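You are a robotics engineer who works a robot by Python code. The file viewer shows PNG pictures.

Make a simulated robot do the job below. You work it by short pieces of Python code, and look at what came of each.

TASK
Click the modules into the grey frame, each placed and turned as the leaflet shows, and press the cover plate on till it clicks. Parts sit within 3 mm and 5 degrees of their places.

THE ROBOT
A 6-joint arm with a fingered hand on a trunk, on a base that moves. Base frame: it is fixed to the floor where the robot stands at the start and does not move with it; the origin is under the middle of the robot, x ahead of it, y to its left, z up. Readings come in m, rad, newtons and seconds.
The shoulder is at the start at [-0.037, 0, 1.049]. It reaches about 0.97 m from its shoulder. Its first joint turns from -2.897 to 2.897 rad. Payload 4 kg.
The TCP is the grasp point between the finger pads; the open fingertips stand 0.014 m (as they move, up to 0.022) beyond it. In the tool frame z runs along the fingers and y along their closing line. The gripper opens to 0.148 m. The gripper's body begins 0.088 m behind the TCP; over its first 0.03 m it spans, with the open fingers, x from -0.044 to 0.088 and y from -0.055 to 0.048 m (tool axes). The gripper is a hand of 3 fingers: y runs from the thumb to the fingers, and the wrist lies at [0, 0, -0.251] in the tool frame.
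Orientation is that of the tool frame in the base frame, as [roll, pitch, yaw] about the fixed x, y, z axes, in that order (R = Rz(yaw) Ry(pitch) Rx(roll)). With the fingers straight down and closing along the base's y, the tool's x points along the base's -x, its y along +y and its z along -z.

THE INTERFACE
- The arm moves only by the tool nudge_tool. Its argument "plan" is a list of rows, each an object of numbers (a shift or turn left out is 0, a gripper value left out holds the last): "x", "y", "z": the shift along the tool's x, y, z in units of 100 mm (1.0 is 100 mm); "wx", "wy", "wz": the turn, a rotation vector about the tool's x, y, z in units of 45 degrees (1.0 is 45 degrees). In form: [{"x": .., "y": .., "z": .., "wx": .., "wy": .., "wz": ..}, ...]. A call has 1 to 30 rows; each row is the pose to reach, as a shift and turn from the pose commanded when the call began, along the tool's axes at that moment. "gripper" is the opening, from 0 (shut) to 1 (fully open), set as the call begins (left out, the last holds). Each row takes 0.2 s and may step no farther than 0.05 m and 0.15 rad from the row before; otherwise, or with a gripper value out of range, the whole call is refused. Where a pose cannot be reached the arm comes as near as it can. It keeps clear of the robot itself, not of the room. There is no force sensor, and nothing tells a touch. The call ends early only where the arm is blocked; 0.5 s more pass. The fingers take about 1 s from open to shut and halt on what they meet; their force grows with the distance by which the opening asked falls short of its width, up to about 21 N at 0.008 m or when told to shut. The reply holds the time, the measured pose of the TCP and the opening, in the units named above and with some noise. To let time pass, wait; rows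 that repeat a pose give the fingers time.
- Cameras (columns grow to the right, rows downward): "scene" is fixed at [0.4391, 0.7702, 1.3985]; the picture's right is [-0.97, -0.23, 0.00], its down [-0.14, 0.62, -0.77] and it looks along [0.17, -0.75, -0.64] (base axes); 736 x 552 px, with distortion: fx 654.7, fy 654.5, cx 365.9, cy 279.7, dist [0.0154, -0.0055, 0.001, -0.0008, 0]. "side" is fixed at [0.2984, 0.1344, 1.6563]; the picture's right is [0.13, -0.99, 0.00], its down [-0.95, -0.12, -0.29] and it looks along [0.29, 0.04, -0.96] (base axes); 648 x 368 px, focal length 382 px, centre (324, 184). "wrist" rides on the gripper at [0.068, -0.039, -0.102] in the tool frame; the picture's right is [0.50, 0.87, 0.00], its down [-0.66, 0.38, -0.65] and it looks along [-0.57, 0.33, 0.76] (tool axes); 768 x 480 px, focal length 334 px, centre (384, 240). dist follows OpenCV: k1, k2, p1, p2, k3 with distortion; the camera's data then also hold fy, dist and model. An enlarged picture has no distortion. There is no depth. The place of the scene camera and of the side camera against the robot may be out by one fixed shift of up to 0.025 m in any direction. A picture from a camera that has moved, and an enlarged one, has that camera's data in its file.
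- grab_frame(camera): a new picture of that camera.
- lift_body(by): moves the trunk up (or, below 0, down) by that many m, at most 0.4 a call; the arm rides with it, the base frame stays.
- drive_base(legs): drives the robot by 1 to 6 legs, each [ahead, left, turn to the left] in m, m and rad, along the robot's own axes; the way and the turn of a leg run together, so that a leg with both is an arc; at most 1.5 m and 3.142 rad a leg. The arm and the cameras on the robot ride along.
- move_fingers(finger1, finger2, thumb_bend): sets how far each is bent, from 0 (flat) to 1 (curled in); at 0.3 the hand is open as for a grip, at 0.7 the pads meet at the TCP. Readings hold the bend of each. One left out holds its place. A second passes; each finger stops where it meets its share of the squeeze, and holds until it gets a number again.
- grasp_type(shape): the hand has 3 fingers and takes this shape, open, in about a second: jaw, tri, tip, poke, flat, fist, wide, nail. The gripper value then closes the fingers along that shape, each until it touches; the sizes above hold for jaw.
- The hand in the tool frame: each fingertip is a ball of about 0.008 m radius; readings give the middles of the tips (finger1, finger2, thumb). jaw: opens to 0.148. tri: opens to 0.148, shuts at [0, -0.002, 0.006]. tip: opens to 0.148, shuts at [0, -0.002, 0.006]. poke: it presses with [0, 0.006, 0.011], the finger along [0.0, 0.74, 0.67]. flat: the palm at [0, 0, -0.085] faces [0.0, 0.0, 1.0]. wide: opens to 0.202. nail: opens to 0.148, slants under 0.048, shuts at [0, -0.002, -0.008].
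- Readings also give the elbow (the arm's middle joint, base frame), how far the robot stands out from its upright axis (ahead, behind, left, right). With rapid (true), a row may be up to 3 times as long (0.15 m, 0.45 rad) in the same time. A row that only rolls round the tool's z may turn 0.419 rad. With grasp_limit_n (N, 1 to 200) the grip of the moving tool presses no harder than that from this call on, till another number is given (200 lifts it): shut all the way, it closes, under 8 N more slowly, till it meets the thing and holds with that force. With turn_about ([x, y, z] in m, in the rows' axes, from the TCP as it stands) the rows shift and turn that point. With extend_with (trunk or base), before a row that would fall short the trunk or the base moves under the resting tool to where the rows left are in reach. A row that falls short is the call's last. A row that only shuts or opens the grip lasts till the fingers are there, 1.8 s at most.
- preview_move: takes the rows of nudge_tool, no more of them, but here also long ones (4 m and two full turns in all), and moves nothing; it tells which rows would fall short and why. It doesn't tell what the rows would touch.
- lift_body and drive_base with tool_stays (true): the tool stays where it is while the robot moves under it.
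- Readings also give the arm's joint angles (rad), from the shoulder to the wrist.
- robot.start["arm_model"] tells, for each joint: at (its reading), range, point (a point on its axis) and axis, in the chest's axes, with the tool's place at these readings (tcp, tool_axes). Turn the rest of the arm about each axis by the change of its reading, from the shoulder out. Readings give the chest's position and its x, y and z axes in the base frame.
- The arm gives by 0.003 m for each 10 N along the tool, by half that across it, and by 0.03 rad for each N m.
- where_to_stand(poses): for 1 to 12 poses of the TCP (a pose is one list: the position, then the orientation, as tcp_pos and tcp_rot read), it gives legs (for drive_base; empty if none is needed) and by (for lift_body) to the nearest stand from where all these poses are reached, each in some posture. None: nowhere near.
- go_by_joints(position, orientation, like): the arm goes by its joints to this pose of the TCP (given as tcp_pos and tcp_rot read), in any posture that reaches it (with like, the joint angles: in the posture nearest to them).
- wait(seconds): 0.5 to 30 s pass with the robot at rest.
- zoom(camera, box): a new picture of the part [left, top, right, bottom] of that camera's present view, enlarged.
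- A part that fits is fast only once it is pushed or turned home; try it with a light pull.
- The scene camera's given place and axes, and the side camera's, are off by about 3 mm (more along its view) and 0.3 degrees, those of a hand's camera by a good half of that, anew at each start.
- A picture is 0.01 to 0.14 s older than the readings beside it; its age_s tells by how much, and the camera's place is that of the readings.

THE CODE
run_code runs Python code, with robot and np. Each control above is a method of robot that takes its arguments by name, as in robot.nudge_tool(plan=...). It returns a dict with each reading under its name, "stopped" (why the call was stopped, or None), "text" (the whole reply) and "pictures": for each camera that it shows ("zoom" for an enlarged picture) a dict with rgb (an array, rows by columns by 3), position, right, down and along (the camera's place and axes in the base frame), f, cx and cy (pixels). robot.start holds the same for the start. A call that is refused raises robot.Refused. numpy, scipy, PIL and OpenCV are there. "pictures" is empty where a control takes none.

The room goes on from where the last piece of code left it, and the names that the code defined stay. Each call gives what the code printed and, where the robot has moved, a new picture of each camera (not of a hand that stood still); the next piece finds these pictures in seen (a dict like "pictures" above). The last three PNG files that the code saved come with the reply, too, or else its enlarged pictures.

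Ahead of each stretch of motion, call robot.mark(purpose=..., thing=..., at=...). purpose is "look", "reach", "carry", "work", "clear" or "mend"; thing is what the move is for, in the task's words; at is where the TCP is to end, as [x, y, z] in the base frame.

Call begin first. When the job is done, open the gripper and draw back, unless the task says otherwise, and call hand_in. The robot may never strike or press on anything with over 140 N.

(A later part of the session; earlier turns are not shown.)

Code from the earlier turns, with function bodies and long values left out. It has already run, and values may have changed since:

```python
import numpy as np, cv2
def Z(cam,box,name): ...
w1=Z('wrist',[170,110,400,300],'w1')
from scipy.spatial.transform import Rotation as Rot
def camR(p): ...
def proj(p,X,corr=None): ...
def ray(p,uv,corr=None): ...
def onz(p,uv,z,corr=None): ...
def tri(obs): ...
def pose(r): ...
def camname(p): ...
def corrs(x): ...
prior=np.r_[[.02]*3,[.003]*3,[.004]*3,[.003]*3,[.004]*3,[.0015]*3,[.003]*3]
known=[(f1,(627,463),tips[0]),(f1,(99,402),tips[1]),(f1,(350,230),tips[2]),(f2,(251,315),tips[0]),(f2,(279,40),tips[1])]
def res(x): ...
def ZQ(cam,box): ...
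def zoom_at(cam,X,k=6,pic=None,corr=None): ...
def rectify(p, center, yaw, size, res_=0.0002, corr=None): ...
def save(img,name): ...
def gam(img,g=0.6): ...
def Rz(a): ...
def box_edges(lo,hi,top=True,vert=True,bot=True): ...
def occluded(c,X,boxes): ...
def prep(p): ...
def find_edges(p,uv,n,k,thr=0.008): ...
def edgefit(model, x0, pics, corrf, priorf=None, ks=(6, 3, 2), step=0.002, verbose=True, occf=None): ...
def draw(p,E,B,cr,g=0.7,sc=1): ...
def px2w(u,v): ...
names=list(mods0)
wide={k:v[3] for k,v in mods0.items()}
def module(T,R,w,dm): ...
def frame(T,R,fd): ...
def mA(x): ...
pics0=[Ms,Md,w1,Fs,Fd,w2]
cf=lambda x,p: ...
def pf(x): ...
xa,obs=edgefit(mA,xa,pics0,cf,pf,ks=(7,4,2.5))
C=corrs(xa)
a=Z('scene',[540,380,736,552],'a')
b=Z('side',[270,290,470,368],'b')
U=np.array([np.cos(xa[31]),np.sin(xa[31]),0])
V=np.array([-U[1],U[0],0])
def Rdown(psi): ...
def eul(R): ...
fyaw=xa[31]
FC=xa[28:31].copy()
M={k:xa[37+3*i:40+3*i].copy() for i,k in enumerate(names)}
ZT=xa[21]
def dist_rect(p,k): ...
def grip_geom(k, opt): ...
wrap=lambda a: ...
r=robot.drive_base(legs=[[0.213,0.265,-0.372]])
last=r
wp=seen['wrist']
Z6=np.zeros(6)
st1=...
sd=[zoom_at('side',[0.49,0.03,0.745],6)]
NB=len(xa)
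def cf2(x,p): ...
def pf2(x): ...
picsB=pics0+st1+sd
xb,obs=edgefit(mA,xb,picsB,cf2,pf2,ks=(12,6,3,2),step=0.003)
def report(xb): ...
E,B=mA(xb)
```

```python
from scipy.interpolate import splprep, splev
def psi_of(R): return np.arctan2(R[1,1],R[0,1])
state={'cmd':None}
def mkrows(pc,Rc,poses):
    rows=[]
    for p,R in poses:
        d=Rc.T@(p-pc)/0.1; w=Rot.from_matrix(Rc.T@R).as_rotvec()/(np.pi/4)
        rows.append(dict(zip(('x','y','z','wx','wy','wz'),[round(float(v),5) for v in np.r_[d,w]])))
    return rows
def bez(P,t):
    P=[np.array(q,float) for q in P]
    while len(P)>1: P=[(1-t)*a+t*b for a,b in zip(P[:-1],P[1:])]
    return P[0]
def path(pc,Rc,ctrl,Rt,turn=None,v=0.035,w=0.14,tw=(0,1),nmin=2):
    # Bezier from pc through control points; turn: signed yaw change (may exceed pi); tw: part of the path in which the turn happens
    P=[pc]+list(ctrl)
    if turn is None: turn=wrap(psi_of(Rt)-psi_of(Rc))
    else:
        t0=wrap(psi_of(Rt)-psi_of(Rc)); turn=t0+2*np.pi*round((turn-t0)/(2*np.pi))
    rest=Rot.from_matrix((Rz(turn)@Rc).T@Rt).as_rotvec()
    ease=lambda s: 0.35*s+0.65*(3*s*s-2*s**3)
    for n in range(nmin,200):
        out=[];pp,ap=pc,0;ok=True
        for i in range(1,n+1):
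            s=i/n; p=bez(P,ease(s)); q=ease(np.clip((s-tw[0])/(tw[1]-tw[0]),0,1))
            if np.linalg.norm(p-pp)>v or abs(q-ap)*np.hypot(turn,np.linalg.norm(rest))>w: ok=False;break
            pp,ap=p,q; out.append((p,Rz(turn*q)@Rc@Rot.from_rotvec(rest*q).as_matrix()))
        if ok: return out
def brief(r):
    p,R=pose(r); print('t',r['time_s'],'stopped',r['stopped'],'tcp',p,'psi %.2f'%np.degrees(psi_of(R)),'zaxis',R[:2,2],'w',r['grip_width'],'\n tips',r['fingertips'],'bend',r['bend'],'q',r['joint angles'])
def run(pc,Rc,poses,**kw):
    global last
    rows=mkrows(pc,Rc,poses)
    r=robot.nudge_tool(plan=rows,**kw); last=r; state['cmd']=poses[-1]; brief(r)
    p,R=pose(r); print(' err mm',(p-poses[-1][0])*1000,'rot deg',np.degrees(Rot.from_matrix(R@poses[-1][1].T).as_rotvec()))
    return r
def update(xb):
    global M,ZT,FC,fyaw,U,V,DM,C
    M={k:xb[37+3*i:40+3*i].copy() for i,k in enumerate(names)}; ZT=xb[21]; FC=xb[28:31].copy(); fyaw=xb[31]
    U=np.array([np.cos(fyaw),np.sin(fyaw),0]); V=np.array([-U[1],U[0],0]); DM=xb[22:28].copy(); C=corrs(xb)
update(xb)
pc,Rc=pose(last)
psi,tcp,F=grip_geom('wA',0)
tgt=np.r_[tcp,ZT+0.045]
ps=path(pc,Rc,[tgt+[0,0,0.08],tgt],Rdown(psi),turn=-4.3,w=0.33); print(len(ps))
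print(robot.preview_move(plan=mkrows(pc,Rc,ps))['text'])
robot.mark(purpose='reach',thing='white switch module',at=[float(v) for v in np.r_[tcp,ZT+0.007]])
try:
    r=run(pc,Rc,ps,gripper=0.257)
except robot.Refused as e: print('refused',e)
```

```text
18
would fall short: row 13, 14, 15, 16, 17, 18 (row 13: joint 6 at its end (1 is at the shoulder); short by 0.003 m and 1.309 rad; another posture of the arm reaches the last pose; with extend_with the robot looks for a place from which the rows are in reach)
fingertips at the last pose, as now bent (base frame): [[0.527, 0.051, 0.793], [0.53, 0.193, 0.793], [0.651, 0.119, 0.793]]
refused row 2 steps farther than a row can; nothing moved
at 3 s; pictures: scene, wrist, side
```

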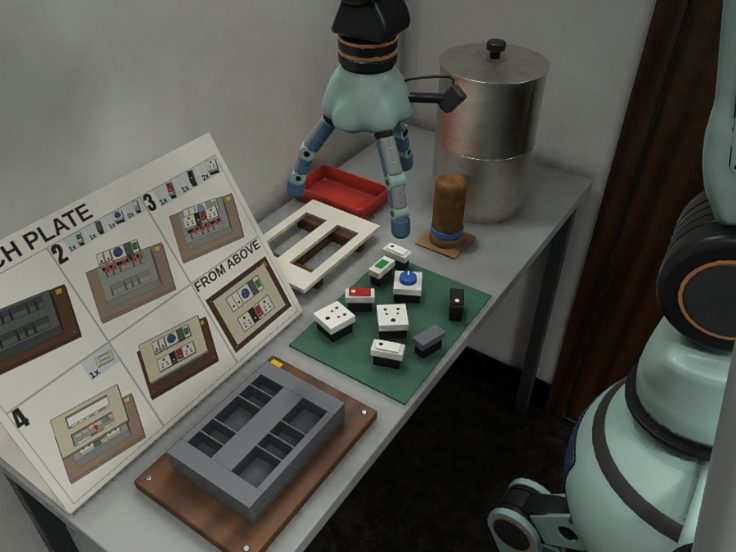

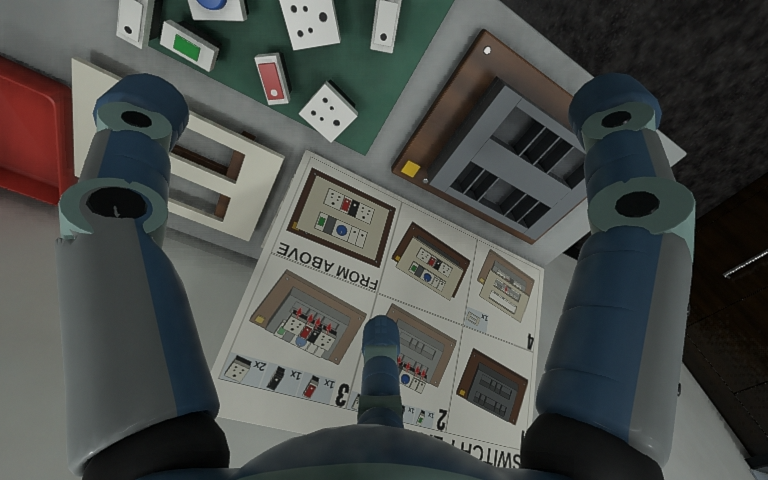

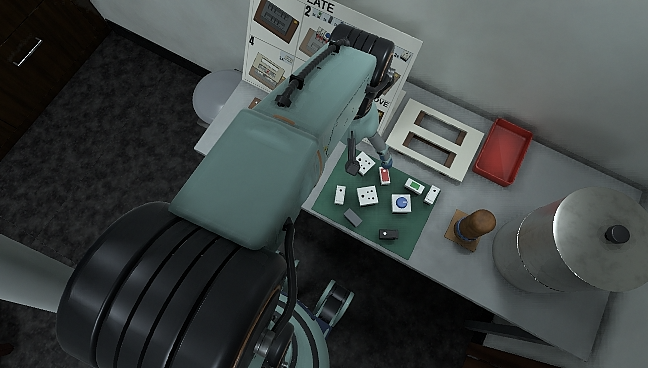

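```python
def mkrows(pc,Rc,poses,pure=False):
    rows=[]; wp=np.zeros(3)
    for p,R in poses:
        d=Rc.T@(p-pc)/0.1; w=Rot.from_matrix(Rc.T@R).as_rotvec(); a=np.linalg.norm(w)
        if a>1e-6:
            w=min([w*(a+2*np.pi*k)/a for k in (-1,0,1)],key=lambda q:np.linalg.norm(q-wp))
        wp=w; w=w/(np.pi/4)
        if pure: w=np.array([0,0,w[2]])
        rows.append(dict(zip(('x','y','z','wx','wy','wz'),[round(float(v),5) for v in np.r_[d,w]])))
    return rows
def run(pc,Rc,poses,pure=False,check=True,**kw):
    global last
    rows=mkrows(pc,Rc,poses,pure)
    if check:
        t=robot.preview_move(plan=rows)['text']
        if 'fall short' in t and 'would fall short: row' in t: raise RuntimeError(t)
    r=robot.nudge_tool(plan=rows,**kw); last=r; state['cmd']=poses[-1]; print(len(rows),'rows',end=' '); brief(r)
    p,R=pose(r); print(' err mm',(p-poses[-1][0])*1000,'rot deg',np.degrees(Rot.from_matrix(R@poses[-1][1].T).as_rotvec()))
    return r
print(robot.preview_move(plan=mkrows(pc,Rc,ps,True))['text'])
try:
    r=run(pc,Rc,ps,pure=True,gripper=0.257)
except robot.Refused as e:
    print('refused',e)
    turn=wrap(psi-psi_of(Rc))-2*np.pi; print(turn)
    ease=lambda s: 0.35*s+0.65*(3*s*s-2*s**3)
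    ps=[(bez([pc,tgt+[0,0,0.08],tgt],ease(i/30)),Rz(turn*i/30)@Rc) for i in range(1,31)]
    r=run(pc,Rc,ps,gripper=0.257)
```

```text
every row is in reach
fingertips at the last pose, as now bent (base frame): [[0.527, 0.051, 0.793], [0.53, 0.193, 0.793], [0.651, 0.119, 0.793]]
refused row 2 steps farther than a row can; nothing moved
-4.363458966131265
30 rows t 9.5 stopped None tcp [0.5696 0.122  0.7993] psi 178.50 zaxis [0.0036 0.0019] w 0.0374 
 tips [[0.0223, 0.0139, 0.0066], [-0.0231, 0.014, 0.006], [0.0005, -0.0263, 0.0059]] bend [0.6, 0.6, 0.6] q [-0.049, 0.307, 0.0, 2.306, -0.024, 0.344, 2.869]
 err mm [ 0.8112  1.5538 -0.6095] rot deg [ 0.1117 -0.1174 -0.1457]
at 9 s; pictures: scene, wrist, side
```

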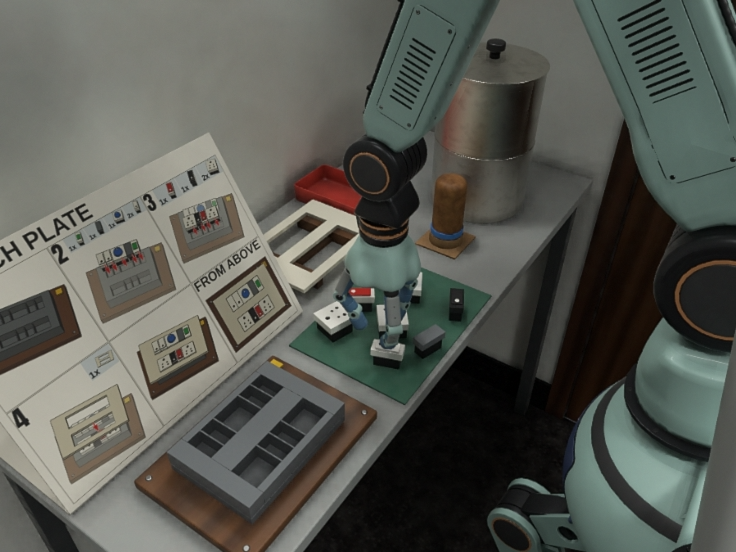

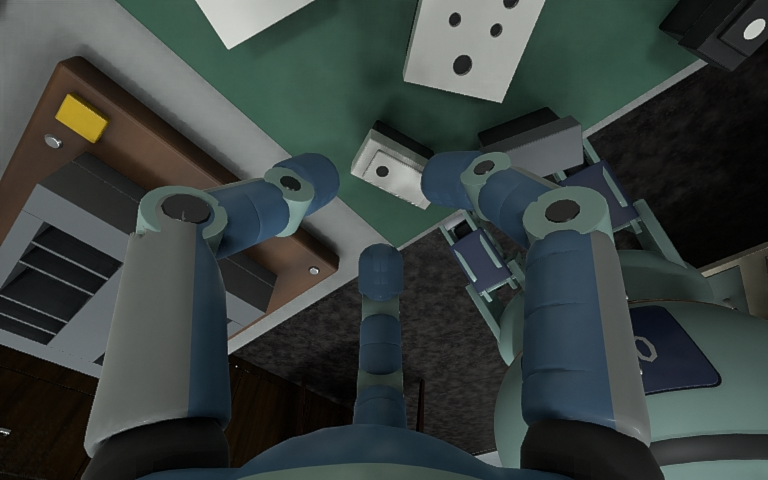

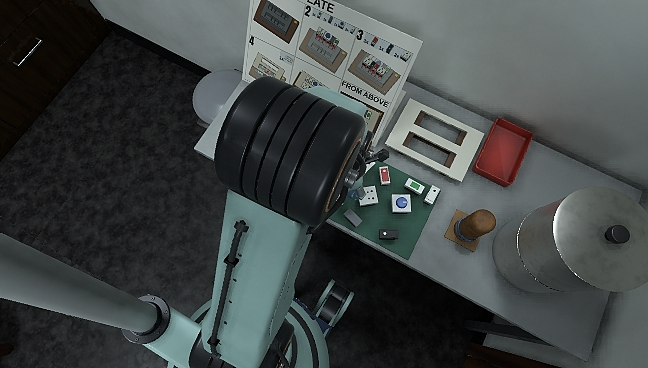

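```python
wp=seen['wrist']
def finger_caps(r):
    p,R=pose(r); caps=[]
    for t in r['fingertips']:
        t=np.array(t); e=np.r_[t[:2]/np.linalg.norm(t[:2]),0]; rr=np.linalg.norm(t[:2])
        a0=t+0.003*e+[0,0,-0.003]; a1=e*(0.5*rr+0.034)+[0,0,-0.034]; a2=e*0.046+[0,0,-0.085]
        caps+=[(p+R@a0,p+R@a1,0.0135),(p+R@a1,p+R@a2,0.017)]
    caps.append((p+R@[0,0,-0.12],p+R@[0,0,-0.121],0.045))
    caps.append((p+R@[0,0,-0.17],p+R@[0,0,-0.28],0.05))
    return caps
def occf(p,c,X):
    occ=np.zeros(len(X),bool); d=X-c; L=np.linalg.norm(d,axis=1); d=d/L[:,None]
    for a,b,rad in p.get('caps',[]):
        for t in np.linspace(0,1,7):
            s=a+(b-a)*t-c; al=d@s; occ|=(al>0)&(al<L+0.004)&(np.sqrt(np.maximum(s@s-al**2,0))<rad)
    return occ
def tag(ps_,st,r):
    for p in ps_: p['st']=st; p['caps']=finger_caps(r)
    return ps_
for p in pics0: p['caps']=finger_caps(robot.start)
r1={'tcp_pos':[0.5901,0.1232,1.0083],'tcp_rot':[-3.14,0,2.769],'fingertips':robot.start['fingertips']}
tag(st1,1,r1)
st2=tag([dict(wp),ZQ('wrist',[300,0,620,200]),ZQ('wrist',[0,110,330,360])],2,last)
xb=np.r_[xb,np.zeros(6)]; picsB+=st2
xb,obs=edgefit(mA,xb,picsB,cf2,pf2,ks=(10,5,3,2),step=0.003,occf=occf)
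report(xb); update(xb)
E,B=mA(xb)
im=draw(wp,E,B,cf2(xb,st2[0]),sc=1.5)
save(im,'a'); save(draw(st2[1],E,B,cf2(xb,st2[1])),'b')
g=np.stack(np.meshgrid(np.arange(768),np.arange(480)),-1).reshape(-1,2)
c=np.array(wp['position']); D=np.c_[(g-[384,240])/333.5,np.ones(len(g))]@camR(wp)
m=occf(st2[0],c,c+D*0.5).reshape(480,768); im=wp['rgb'].copy(); im[m,0]=200; save(im,'c')
```

```text
k 10 n 10965 med 0.242
k 5 n 10948 med 0.208
k 3 n 10481 med 0.177
k 2 n 9662 med 0.153
[[ 0.0078 -0.0095  0.0051]
 [-0.0006 -0.0017  0.001 ]
 [-0.0041 -0.0023  0.0021]
 [ 0.0008  0.0015 -0.0009]
 [-0.0032  0.0029  0.001 ]
 [ 0.0014 -0.0005 -0.0008]
 [-0.0016 -0.0002 -0.0013]]
top 0.7548189671007892 dims [44.6967 21.1299 11.4324 37.1985 18.42   30.9937] frame [0.6814 0.3019 0.7688] -21.34267074101164 [63.5999 87.5393 34.8447 38.8172 64.852 ]
wA [0.5598 0.1221] 178.66
wB [ 0.5897 -0.1026] 156.58
red [0.6248 0.0178] 193.26
blk [ 0.4785 -0.0046] -84.39
dim [ 0.5584 -0.0289] -82.88
sA [0.5667 0.0549] 106.62
sB [0.6501 0.0744] 52.26
grn [ 0.6066 -0.0587] 66.08
gry [0.5074 0.0843] 51.75
[[ 0.0001  0.     -0.0003 -0.0004 -0.0002  0.0002]
 [-0.0001  0.      0.0004  0.0003  0.0002 -0.0001]
 [-0.     -0.0001 -0.0001  0.0001 -0.     -0.0002]]
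at 9 s; pictures: a.png, b.png, c.png
```

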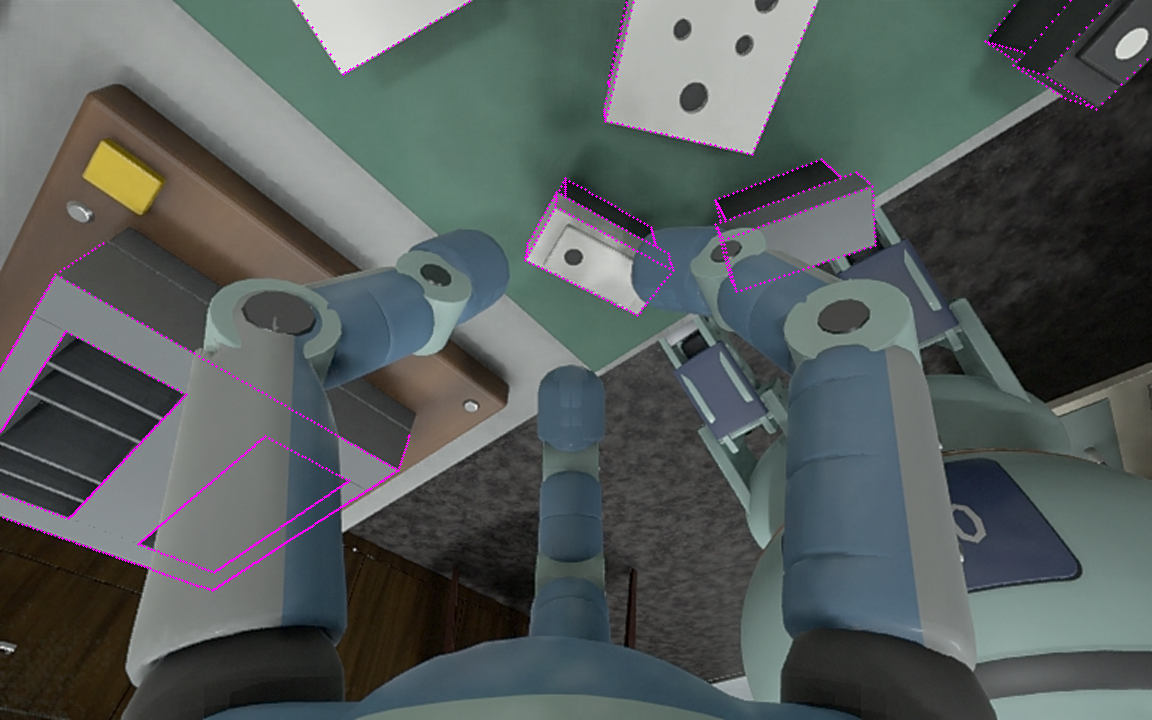

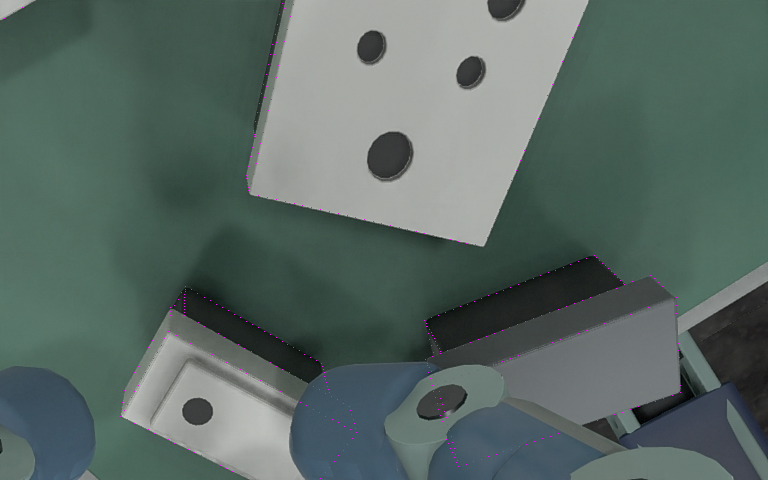

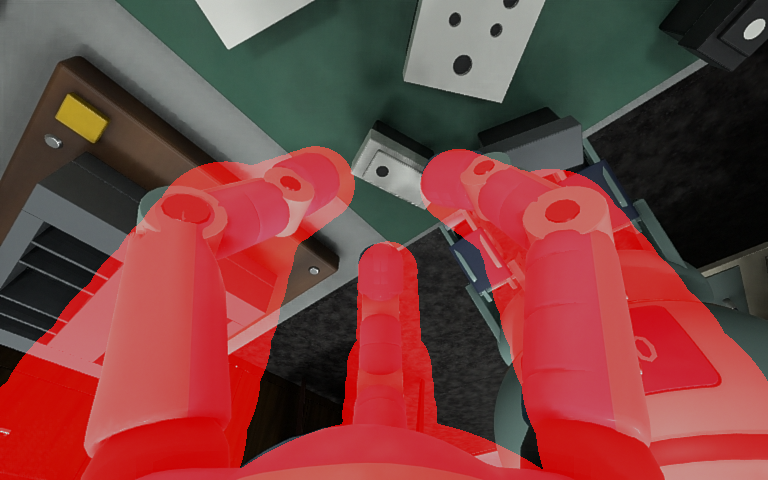

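```python
def showtips(p,r,cr,im=None):
    p0,R0=pose(r); T=p0+np.array(r['fingertips'])@R0.T
    if im is None: im=gam(p['rgb'],0.6).copy()
    for t in T:
        uv=proj(p,t,cr); rr=0.008*p['f']/((t-p['position'])@p['along'])
        cv2.circle(im,tuple(int(v) for v in uv),int(rr),(255,0,0),1)
    return im
a=zoom_at('scene',pose(last)[0],7); save(showtips(a,last,C['scene']),'a')
b=ZQ('wrist',[230,130,540,330]); b['st']=2; save(showtips(b,last,cf2(xb,b)),'b')
```

```text
at 9 s; pictures: a.png, b.png
```

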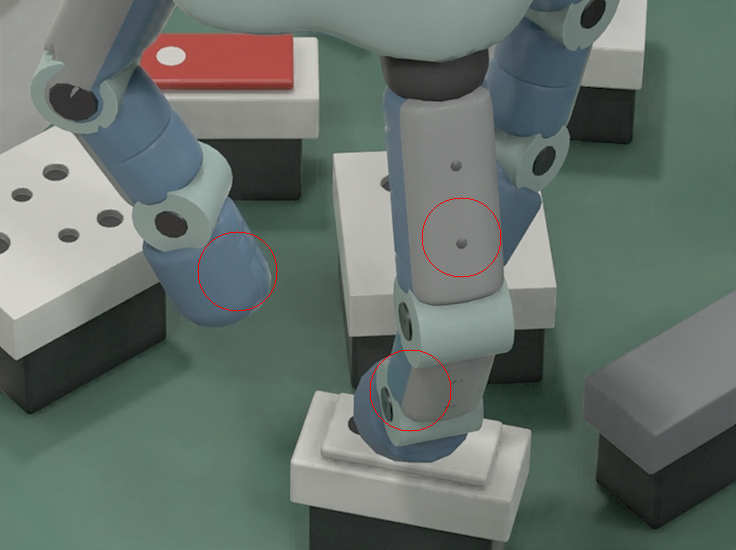

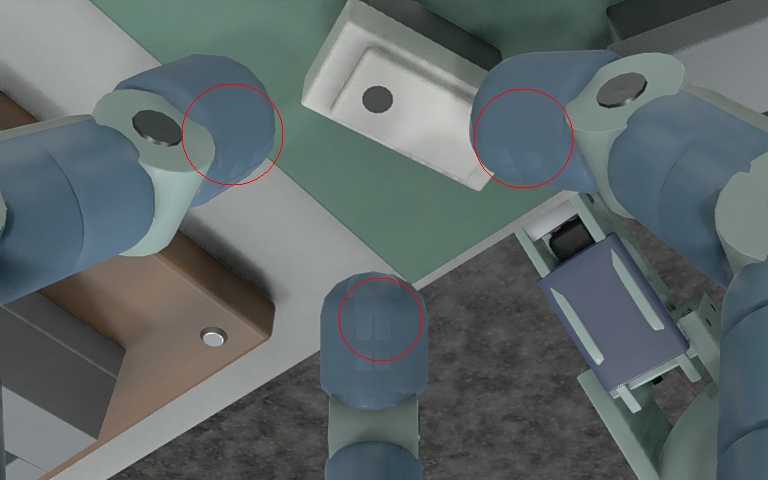

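```python
def line(pc,Rc,pt,Rt,v=0.02,nmin=2): return path(pc,Rc,[pt],Rt,v=v,nmin=nmin)
def hold(n=1,**kw):
    global last
    r=robot.nudge_tool(plan=[{'x':0.0}]*n,**kw); last=r; brief(r); return r
pc,Rc=pose(last)
psi,tcp,F=grip_geom('wA',0)
tgt=np.r_[tcp,ZT+0.0015]
r=run(pc,Rc,line(pc,Rc,tgt,Rdown(psi),v=0.015))
pre=r
if np.linalg.norm(pose(r)[0]-tgt)<0.002:
    r=hold(gripper=0.0,grasp_limit_n=10)
```

```text
4 rows t 10.6 stopped None tcp [0.5673 0.1213 0.7562] psi 178.61 zaxis [0.0036 0.0019] w 0.0374 
 tips [[0.0223, 0.0139, 0.0066], [-0.0231, 0.014, 0.006], [0.0005, -0.0263, 0.0059]] bend [0.6, 0.6, 0.6] q [-0.045, 0.424, 0.0, 2.306, -0.033, 0.23, 2.871]
 err mm [-1.0193 -0.5684 -0.119 ] rot deg [ 0.1097 -0.2085 -0.0484]
t 11.8 stopped None tcp [0.5674 0.1214 0.7562] psi 178.73 zaxis [ 0.0036 -0.0001] w 0.0202 
 tips [[0.016, 0.009, 0.005], [-0.0155, 0.0102, 0.0049], [-0.0003, -0.0147, 0.0049]] bend [0.65, 0.64, 0.66] q [-0.045, 0.424, 0.0, 2.306, -0.035, 0.229, 2.871]
at 12 s; pictures: scene, wrist, side
```

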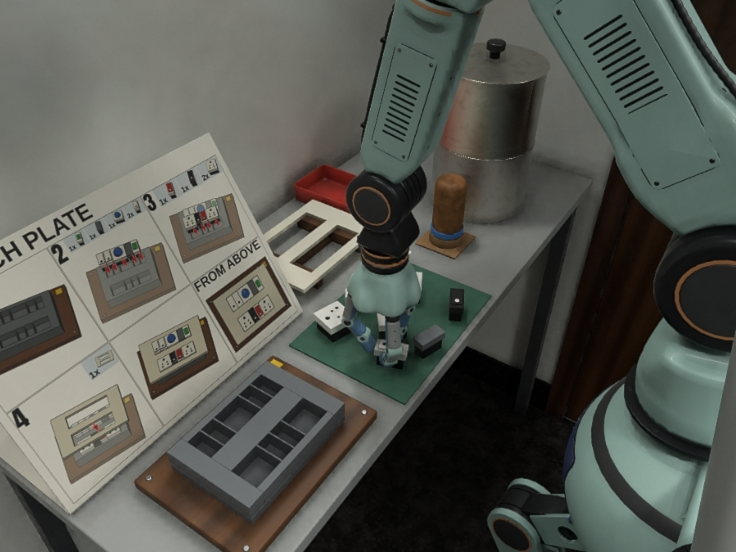

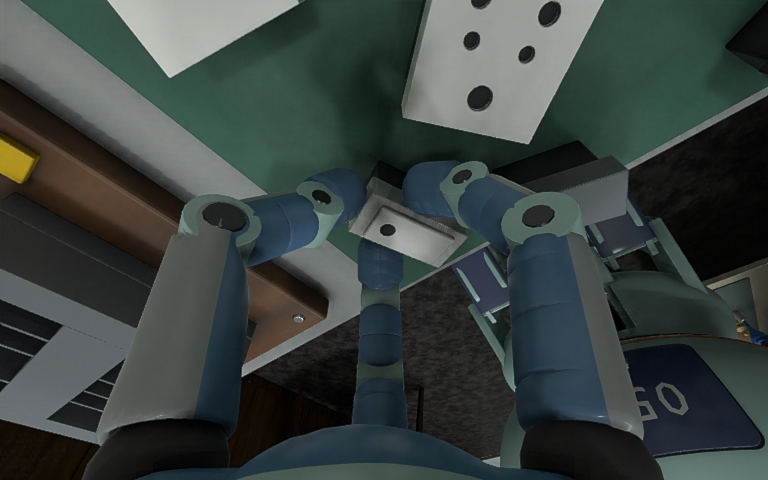

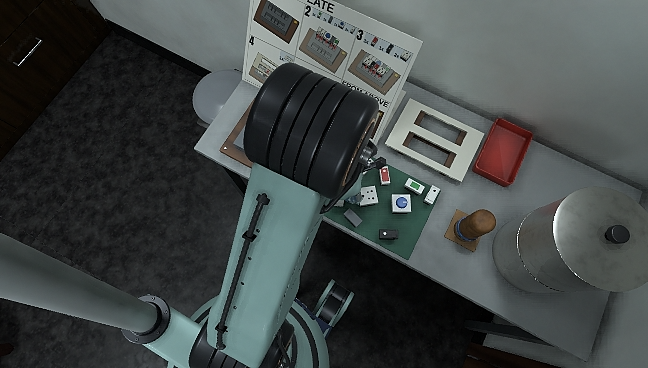

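```python
def wcorr(p,s=None):
    s=np.zeros(6) if s is None else s
    return np.r_[xb[15:18]@camR(p)+s[:3],xb[18:21]+s[3:]]
def cfix(x,p): return wcorr(p) if camname(p)=='wrist' else C[camname(p)]
def rocker(T,R,kind):
    if kind in ('wA','wB','red','blk'): bx=((-0.017,-0.008,0),(0.017,0.008,0.003))
    elif kind=='grn': bx=((-0.0105,-0.0068,0),(0.0105,0.0068,0.0016))
    elif kind=='dim': bx=((-0.011,-0.011,0),(0.011,0.011,0.009))
    else: return []
    return [(T,R,*bx)]
def mod_full(T,R,k):
    e,b=module(T,R,wide[k],DM); return e,b+rocker(T,R,k)
def fit_held(k,T0,R0,pics,ks=(25,12,6,3),extraB=[],sig=(0.01,0.2)):
    def mdl(x):
        e,b=mod_full(T0+x[:3],Rot.from_rotvec(x[3:6]).as_matrix()@R0,k); return e,b+extraB
    x,obs=edgefit(mdl,np.zeros(6),pics,cfix,lambda x:x/np.r_[[sig[0]]*3,[sig[1]]*3],ks=ks,step=0.001,occf=occf,verbose=False)
    return T0+x[:3],Rot.from_rotvec(x[3:6]).as_matrix()@R0,obs
def tipcaps(r):
    p,R=pose(r); caps=[]
    for t in r['fingertips']:
        t=np.array(t); e=np.r_[t[:2]/np.linalg.norm(t[:2]),0]; rr=np.linalg.norm(t[:2])
        a0=t+0.003*e+[0,0,-0.002]; a1=e*(0.4*rr+0.040)+[0,0,-0.040]; a2=e*0.050+[0,0,-0.085]
        caps+=[(p+R@a0,p+R@a1,0.0115),(p+R@a1,p+R@a2,0.014)]
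    caps.append((p+R@[0,0,-0.12],p+R@[0,0,-0.121],0.05))
    caps.append((p+R@[0,0,-0.17],p+R@[0,0,-0.28],0.05))
    return caps
def occf(p,c,X):
    occ=np.zeros(len(X),bool); d=X-c; L=np.linalg.norm(d,axis=1); d=d/L[:,None]
    for a,b,rad in p.get('caps',[]):
        for t in np.linspace(0,1,9):
            s=a+(b-a)*t-c; al=d@s; h=rad**2-(s@s-al**2)
            occ|=(al>0)&(h>0)&(al-np.sqrt(np.maximum(h,0))<L)
    return occ
def views(X,r,side=False):
    w=ZQ('wrist',[290,130,530,280]); s=zoom_at('scene',X,8); L=[w,s]
    if side: L.append(zoom_at('side',X,8))
    for p in L: p['caps']=tipcaps(r)
    return L
pics=views(np.r_[M['wA'][:2],ZT],last)
p0,R0=pose(last)
T0=np.r_[M['wA'][:2],ZT]+0.007*R0[:,1]
T,R,obs=fit_held('wA',T0,Rz(M['wA'][2]),pics)
print(T,np.degrees(Rot.from_matrix(R).as_euler('xyz')),R0.T@(T-p0))
E,B=mod_full(T,R,'wA')
for p,n in zip(pics,'ab'): save(showtips(p,last,cfix(0,p),draw(p,E,B,cfix(0,p),sc=1)),n)
```

```text
[0.5546 0.1222 0.7561] [ -0.2682   0.7271 179.7033] [-0.0005  0.0128  0.0001]
at 12 s; pictures: a.png, b.png
```

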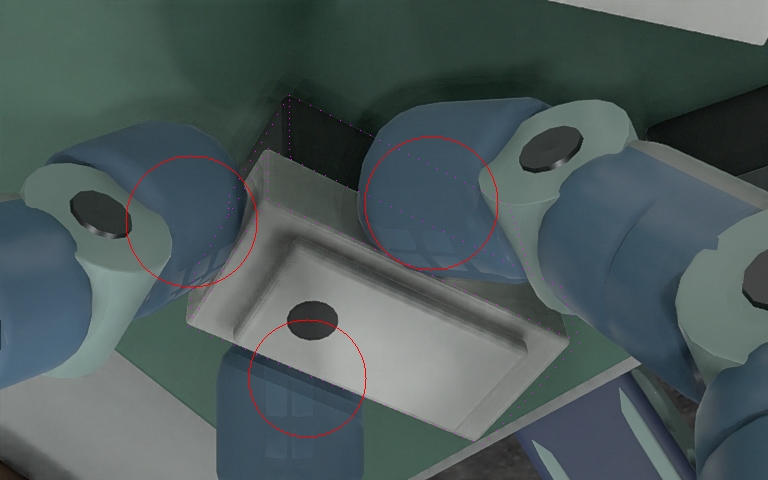

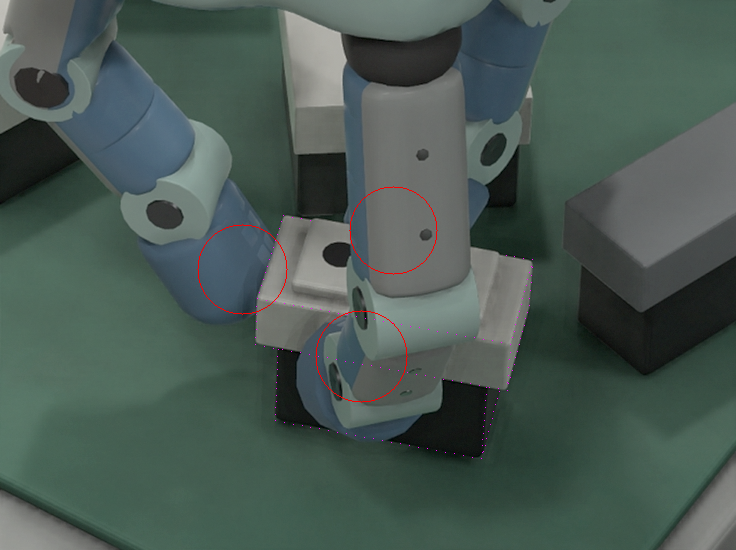

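```python
SL={'wB':(0.035,0.055),'wA':(0.035,0.033),'dim':(0.035,0),'gry':(0.035,-0.033),'grn':(0.035,-0.055),'sB':(-0.035,0.044),'blk':(-0.035,0.011),'red':(-0.035,-0.011),'sA':(-0.035,-0.044)}
SC=0.997
def slot(k): return FC+SC*(SL[k][0]*U+SL[k][1]*V)
def trap(s,a=0.2):
    s=np.clip(s,0,1); vm=1/(1-a)
    return np.where(s<a,vm*s*s/(2*a),np.where(s>1-a,1-vm*(1-s)**2/(2*a),vm*(s-a/2)))
sm=lambda s:(lambda q:3*q*q-2*q**3)(np.clip(s,0,1))
def transfer(pc,Rc,pt,Rt,turn,zmax,up=4,down=4,lead=2,tail=2,v=0.04,a=0.15):
    t0=wrap(psi_of(Rt)-psi_of(Rc)); turn=t0+2*np.pi*round((turn-t0)/(2*np.pi))
    rest=Rot.from_matrix((Rz(turn)@Rc).T@Rt).as_rotvec()
    for n in range(max(up+down,lead+tail+3),60):
        i=np.arange(0,n+1.); q=trap((i-lead)/(n-lead-tail),a); s=sm((i-lead+0.5)/(n-lead-tail+1))
        z=pc[2]+(zmax-pc[2])*sm(i/up)+(pt[2]-zmax)*sm((i-(n-down))/down)
        Pp=np.c_[pc[:2]+s[:,None]*(pt[:2]-pc[:2]),z]
        if np.linalg.norm(np.diff(Pp,axis=0),axis=1).max()<v and np.abs(np.diff(q)).max()*np.hypot(turn,np.linalg.norm(rest))<0.146:
            return [(Pp[j],Rz(turn*q[j])@Rc@Rot.from_rotvec(rest*q[j]).as_matrix()) for j in range(1,n+1)]
def inhand(T,R,r):
    p0,R0=pose(r); return R0.T@(T-p0),R0.T@R
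def tool_for(Tm,Rm,ih):
    Rt=Rm@ih[1].T; return Tm-Rt@ih[0],Rt
ih=inhand(T,R,last)
pc,Rc=pose(last)
pt,Rt=tool_for(slot('wA')+[0,0,0.031+0.005],Rz(fyaw),ih); print(pt,Rt[:,2])
ps=transfer(pc,Rc,pt,Rt,2.8,0.835,up=5,down=5)
robot.mark(purpose='carry',thing='white switch module',at=[float(v) for v in pt-[0,0,0.022]])
r=run(pc,Rc,ps)
```

```text
[0.7142 0.3252 0.8048] [ 0.0102  0.0011 -0.9999]
27 rows t 17.6 stopped None tcp [0.7145 0.3245 0.8027] psi -22.16 zaxis [0.0035 0.0018] w 0.0202 
 tips [[0.016, 0.009, 0.005], [-0.0166, 0.0094, 0.0054], [-0.0004, -0.0136, 0.005]] bend [0.65, 0.65, 0.66] q [-0.559, 0.529, 0.0, 1.847, -0.168, 0.616, 0.703]
 err mm [ 0.3084 -0.7142 -2.0702] rot deg [0.0387 0.3818 0.1578]
at 18 s; pictures: scene, wrist, side
```

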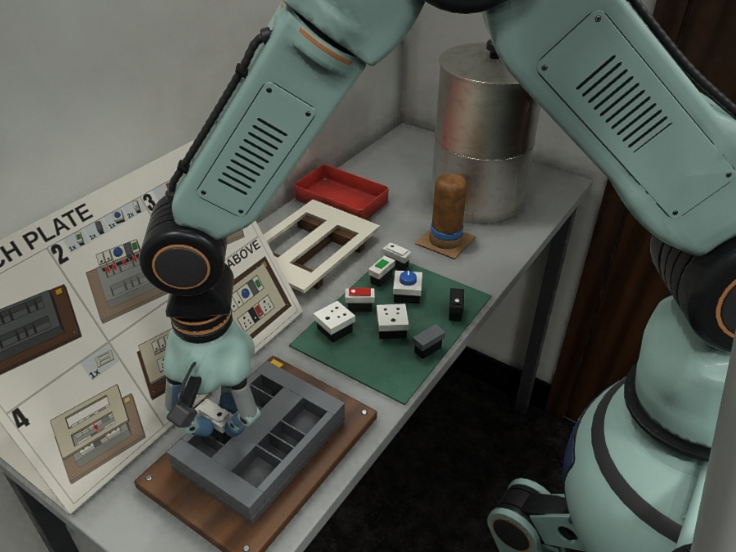

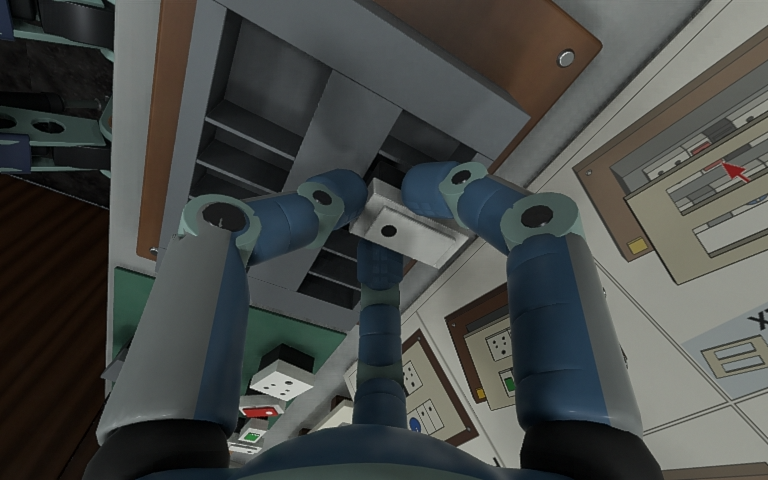

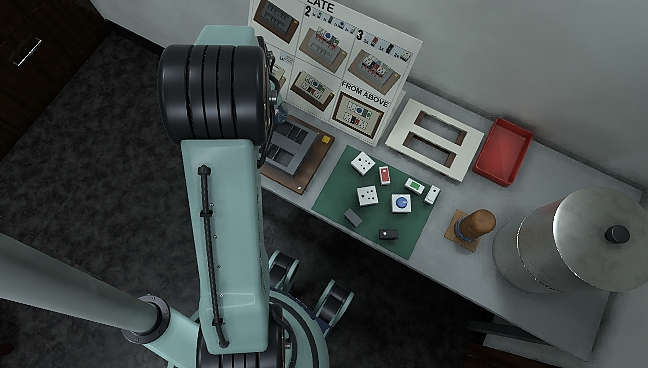

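```python
FD=xb[32:37].copy()
def frame_full(T,R,fd,pitch=0.022*0.997,dv=0.0018):
    e,b=frame(T,R,fd); a_,b_,ro,pl,rw=fd; E=[]
    for s,divs in ((1,(-2,-1,1,2)),(-1,(-1,0,1))):
        for d in divs:
            for o in (-dv/2,dv/2):
                E.append([(s*ro-pl/2,d*pitch+o,0),(s*ro+pl/2,d*pitch+o,0)])
    return e+list(np.array(E)@R.T+T),b
placed={}
def placedEB():
    E=[];B=[]
    for k,(T,R) in placed.items():
        e,b=mod_full(T,R,k); E+=e;B+=b
    return E,B
def measure(k,T0,R0,r,ks=(14,7,4,2.5),show=True,sig=(0.004,0.05)):
    w=[ZQ('wrist',[290,130,530,280]),ZQ('wrist',[170,0,570,250]),ZQ('wrist',[230,170,500,340])]
    s=[zoom_at('scene',T0-[0,0,0.02],8),zoom_at('scene',FC,3.4)]
    pics=w+s
    for p in pics: p['caps']=tipcaps(r)
    Ef,Bf=frame_full(FC,Rz(fyaw),FD); Ep,Bp=placedEB()
    def mdl(x):
        e,b=mod_full(T0+x[:3],Rot.from_rotvec(x[3:6]).as_matrix()@R0,k); return e+Ef,b+Bf+Bp
    def cr(x,p):
        return wcorr(p,x[6:12]) if camname(p)=='wrist' else C['scene']+np.r_[x[12:15],0,0,0]
    sg=np.r_[[sig[0]]*3,[sig[1]]*3,[0.0003]*3,[0.001]*3,[0.0001]*3]
    x,obs=edgefit(mdl,np.zeros(15),pics,cr,lambda x:x/sg,ks=ks,step=0.001,occf=occf,verbose=False)
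    T,R=T0+x[:3],Rot.from_rotvec(x[3:6]).as_matrix()@R0
    Rf=Rz(fyaw); d=Rf.T@(T-slot(k)); db=Rf.T@(T+R@[0,0,-DM[5]]-slot(k))
    print('top rel slot mm',d*1000,'bottom',db*1000,'rpy',np.degrees(Rot.from_matrix(Rf.T@R).as_euler('xyz')),'\n cam',x[6:9]*1000,x[9:12],x[12:15]*1000)
    if show:
        E,B=mdl(x)
        for p,n in ((w[0],'a'),(w[1],'b'),(s[0],'c')): save(draw(p,E,B,cr(x,p),sc=1.4),n)
    return T,R,x
def held_pose(r,ih):
    p0,R0=pose(r); return p0+R0@ih[0],R0@ih[1]
T,R,xm=measure('wA',*held_pose(last,ih),last)
print(inhand(T,R,last)[0],ih[0])
```

```text
top rel slot mm [ 0.523   0.0384 34.2851] bottom [ 0.9724 -0.3502  3.2971] rpy [-0.7247 -0.8254  0.4317] 
 cam [-0.6193 -0.1339  1.0132] [ 0.0014  0.0022 -0.0007] [-0.0075 -0.0078 -0.0284]
[ 0.0001  0.0128 -0.0003] [-0.0005  0.0128  0.0001]
at 18 s; pictures: a.png, b.png, c.png
```

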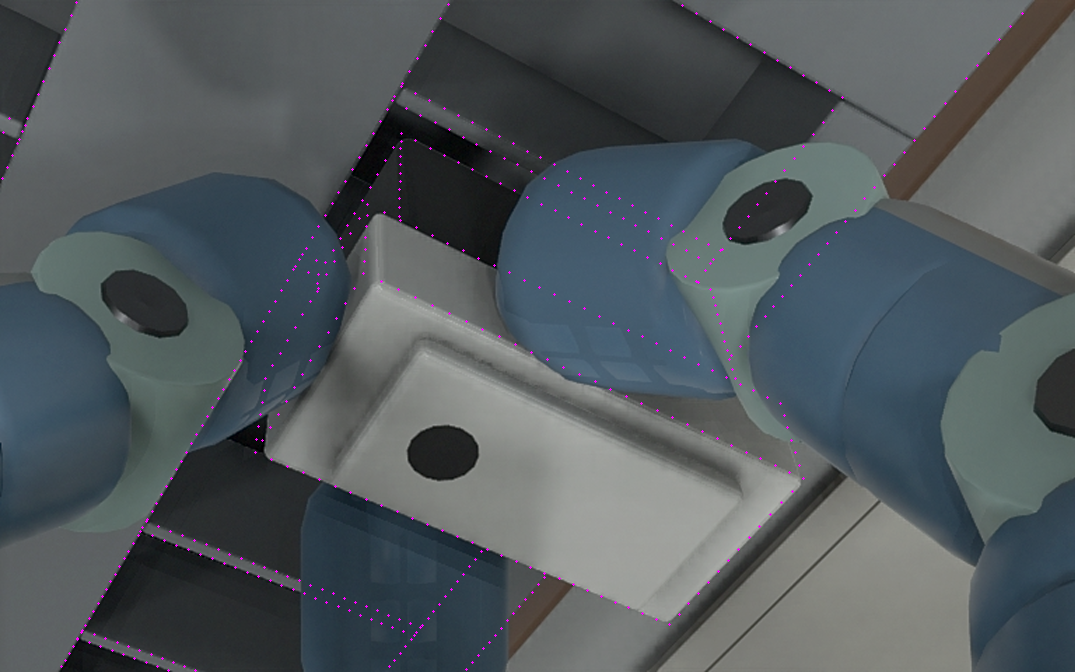

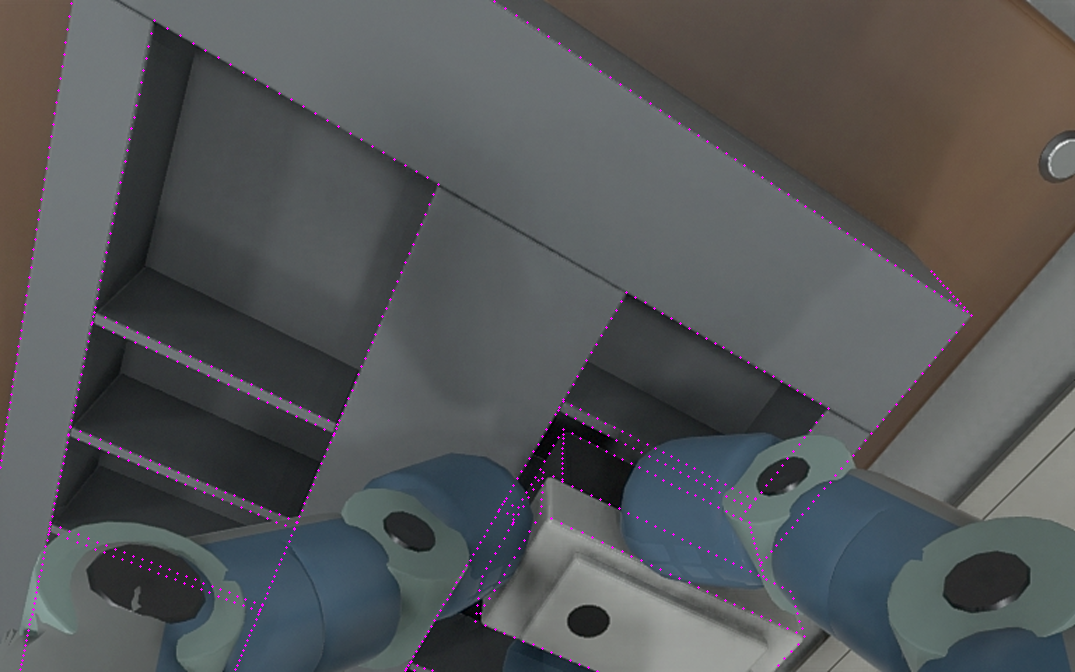

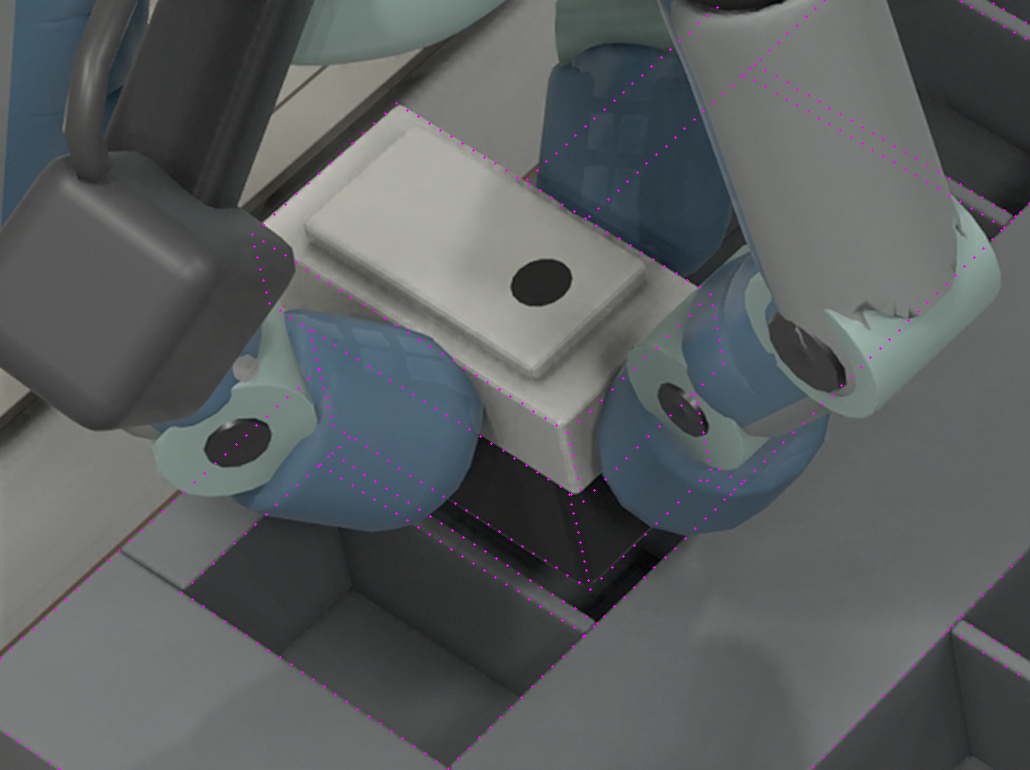

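```python
def align_to(k,T,R,r,h):
    # tool pose that puts the module's foot h above the frame top, square over its pocket
    return tool_for(slot(k)+[0,0,DM[5]+h],Rz(fyaw),inhand(T,R,r))
pc,Rc=pose(last)
pt,Rt=align_to('wA',T,R,last,0.001)
ih=inhand(T,R,last)
r=run(pc,Rc,line(pc,Rc,pt,Rt))
T,R,xm=measure('wA',*held_pose(last,ih),last,ks=(8,4,2.5))
```

```text
2 rows t 18.2 stopped None tcp [0.7143 0.3244 0.8027] psi -22.61 zaxis [-0.0005  0.0186] w 0.0204 
 tips [[0.016, 0.009, 0.005], [-0.0166, 0.0094, 0.0054], [-0.0004, -0.0136, 0.005]] bend [0.65, 0.65, 0.66] q [-0.55, 0.534, 0.0, 1.841, -0.134, 0.614, 0.677]
 err mm [ 0.2679 -0.3477  2.1043] rot deg [-0.0107 -0.2744 -0.0283]
top rel slot mm [ 0.9096  0.0911 33.7831] bottom [0.1757 2.8755 2.9235] rpy [5.1816 1.2542 1.1977] 
 cam [-0.019  -0.009  -0.0032] [ 0.0014  0.0007 -0.0003] [-0.0038 -0.0093 -0.0087]
at 18 s; pictures: scene, wrist, side, a.png, b.png, c.png
```

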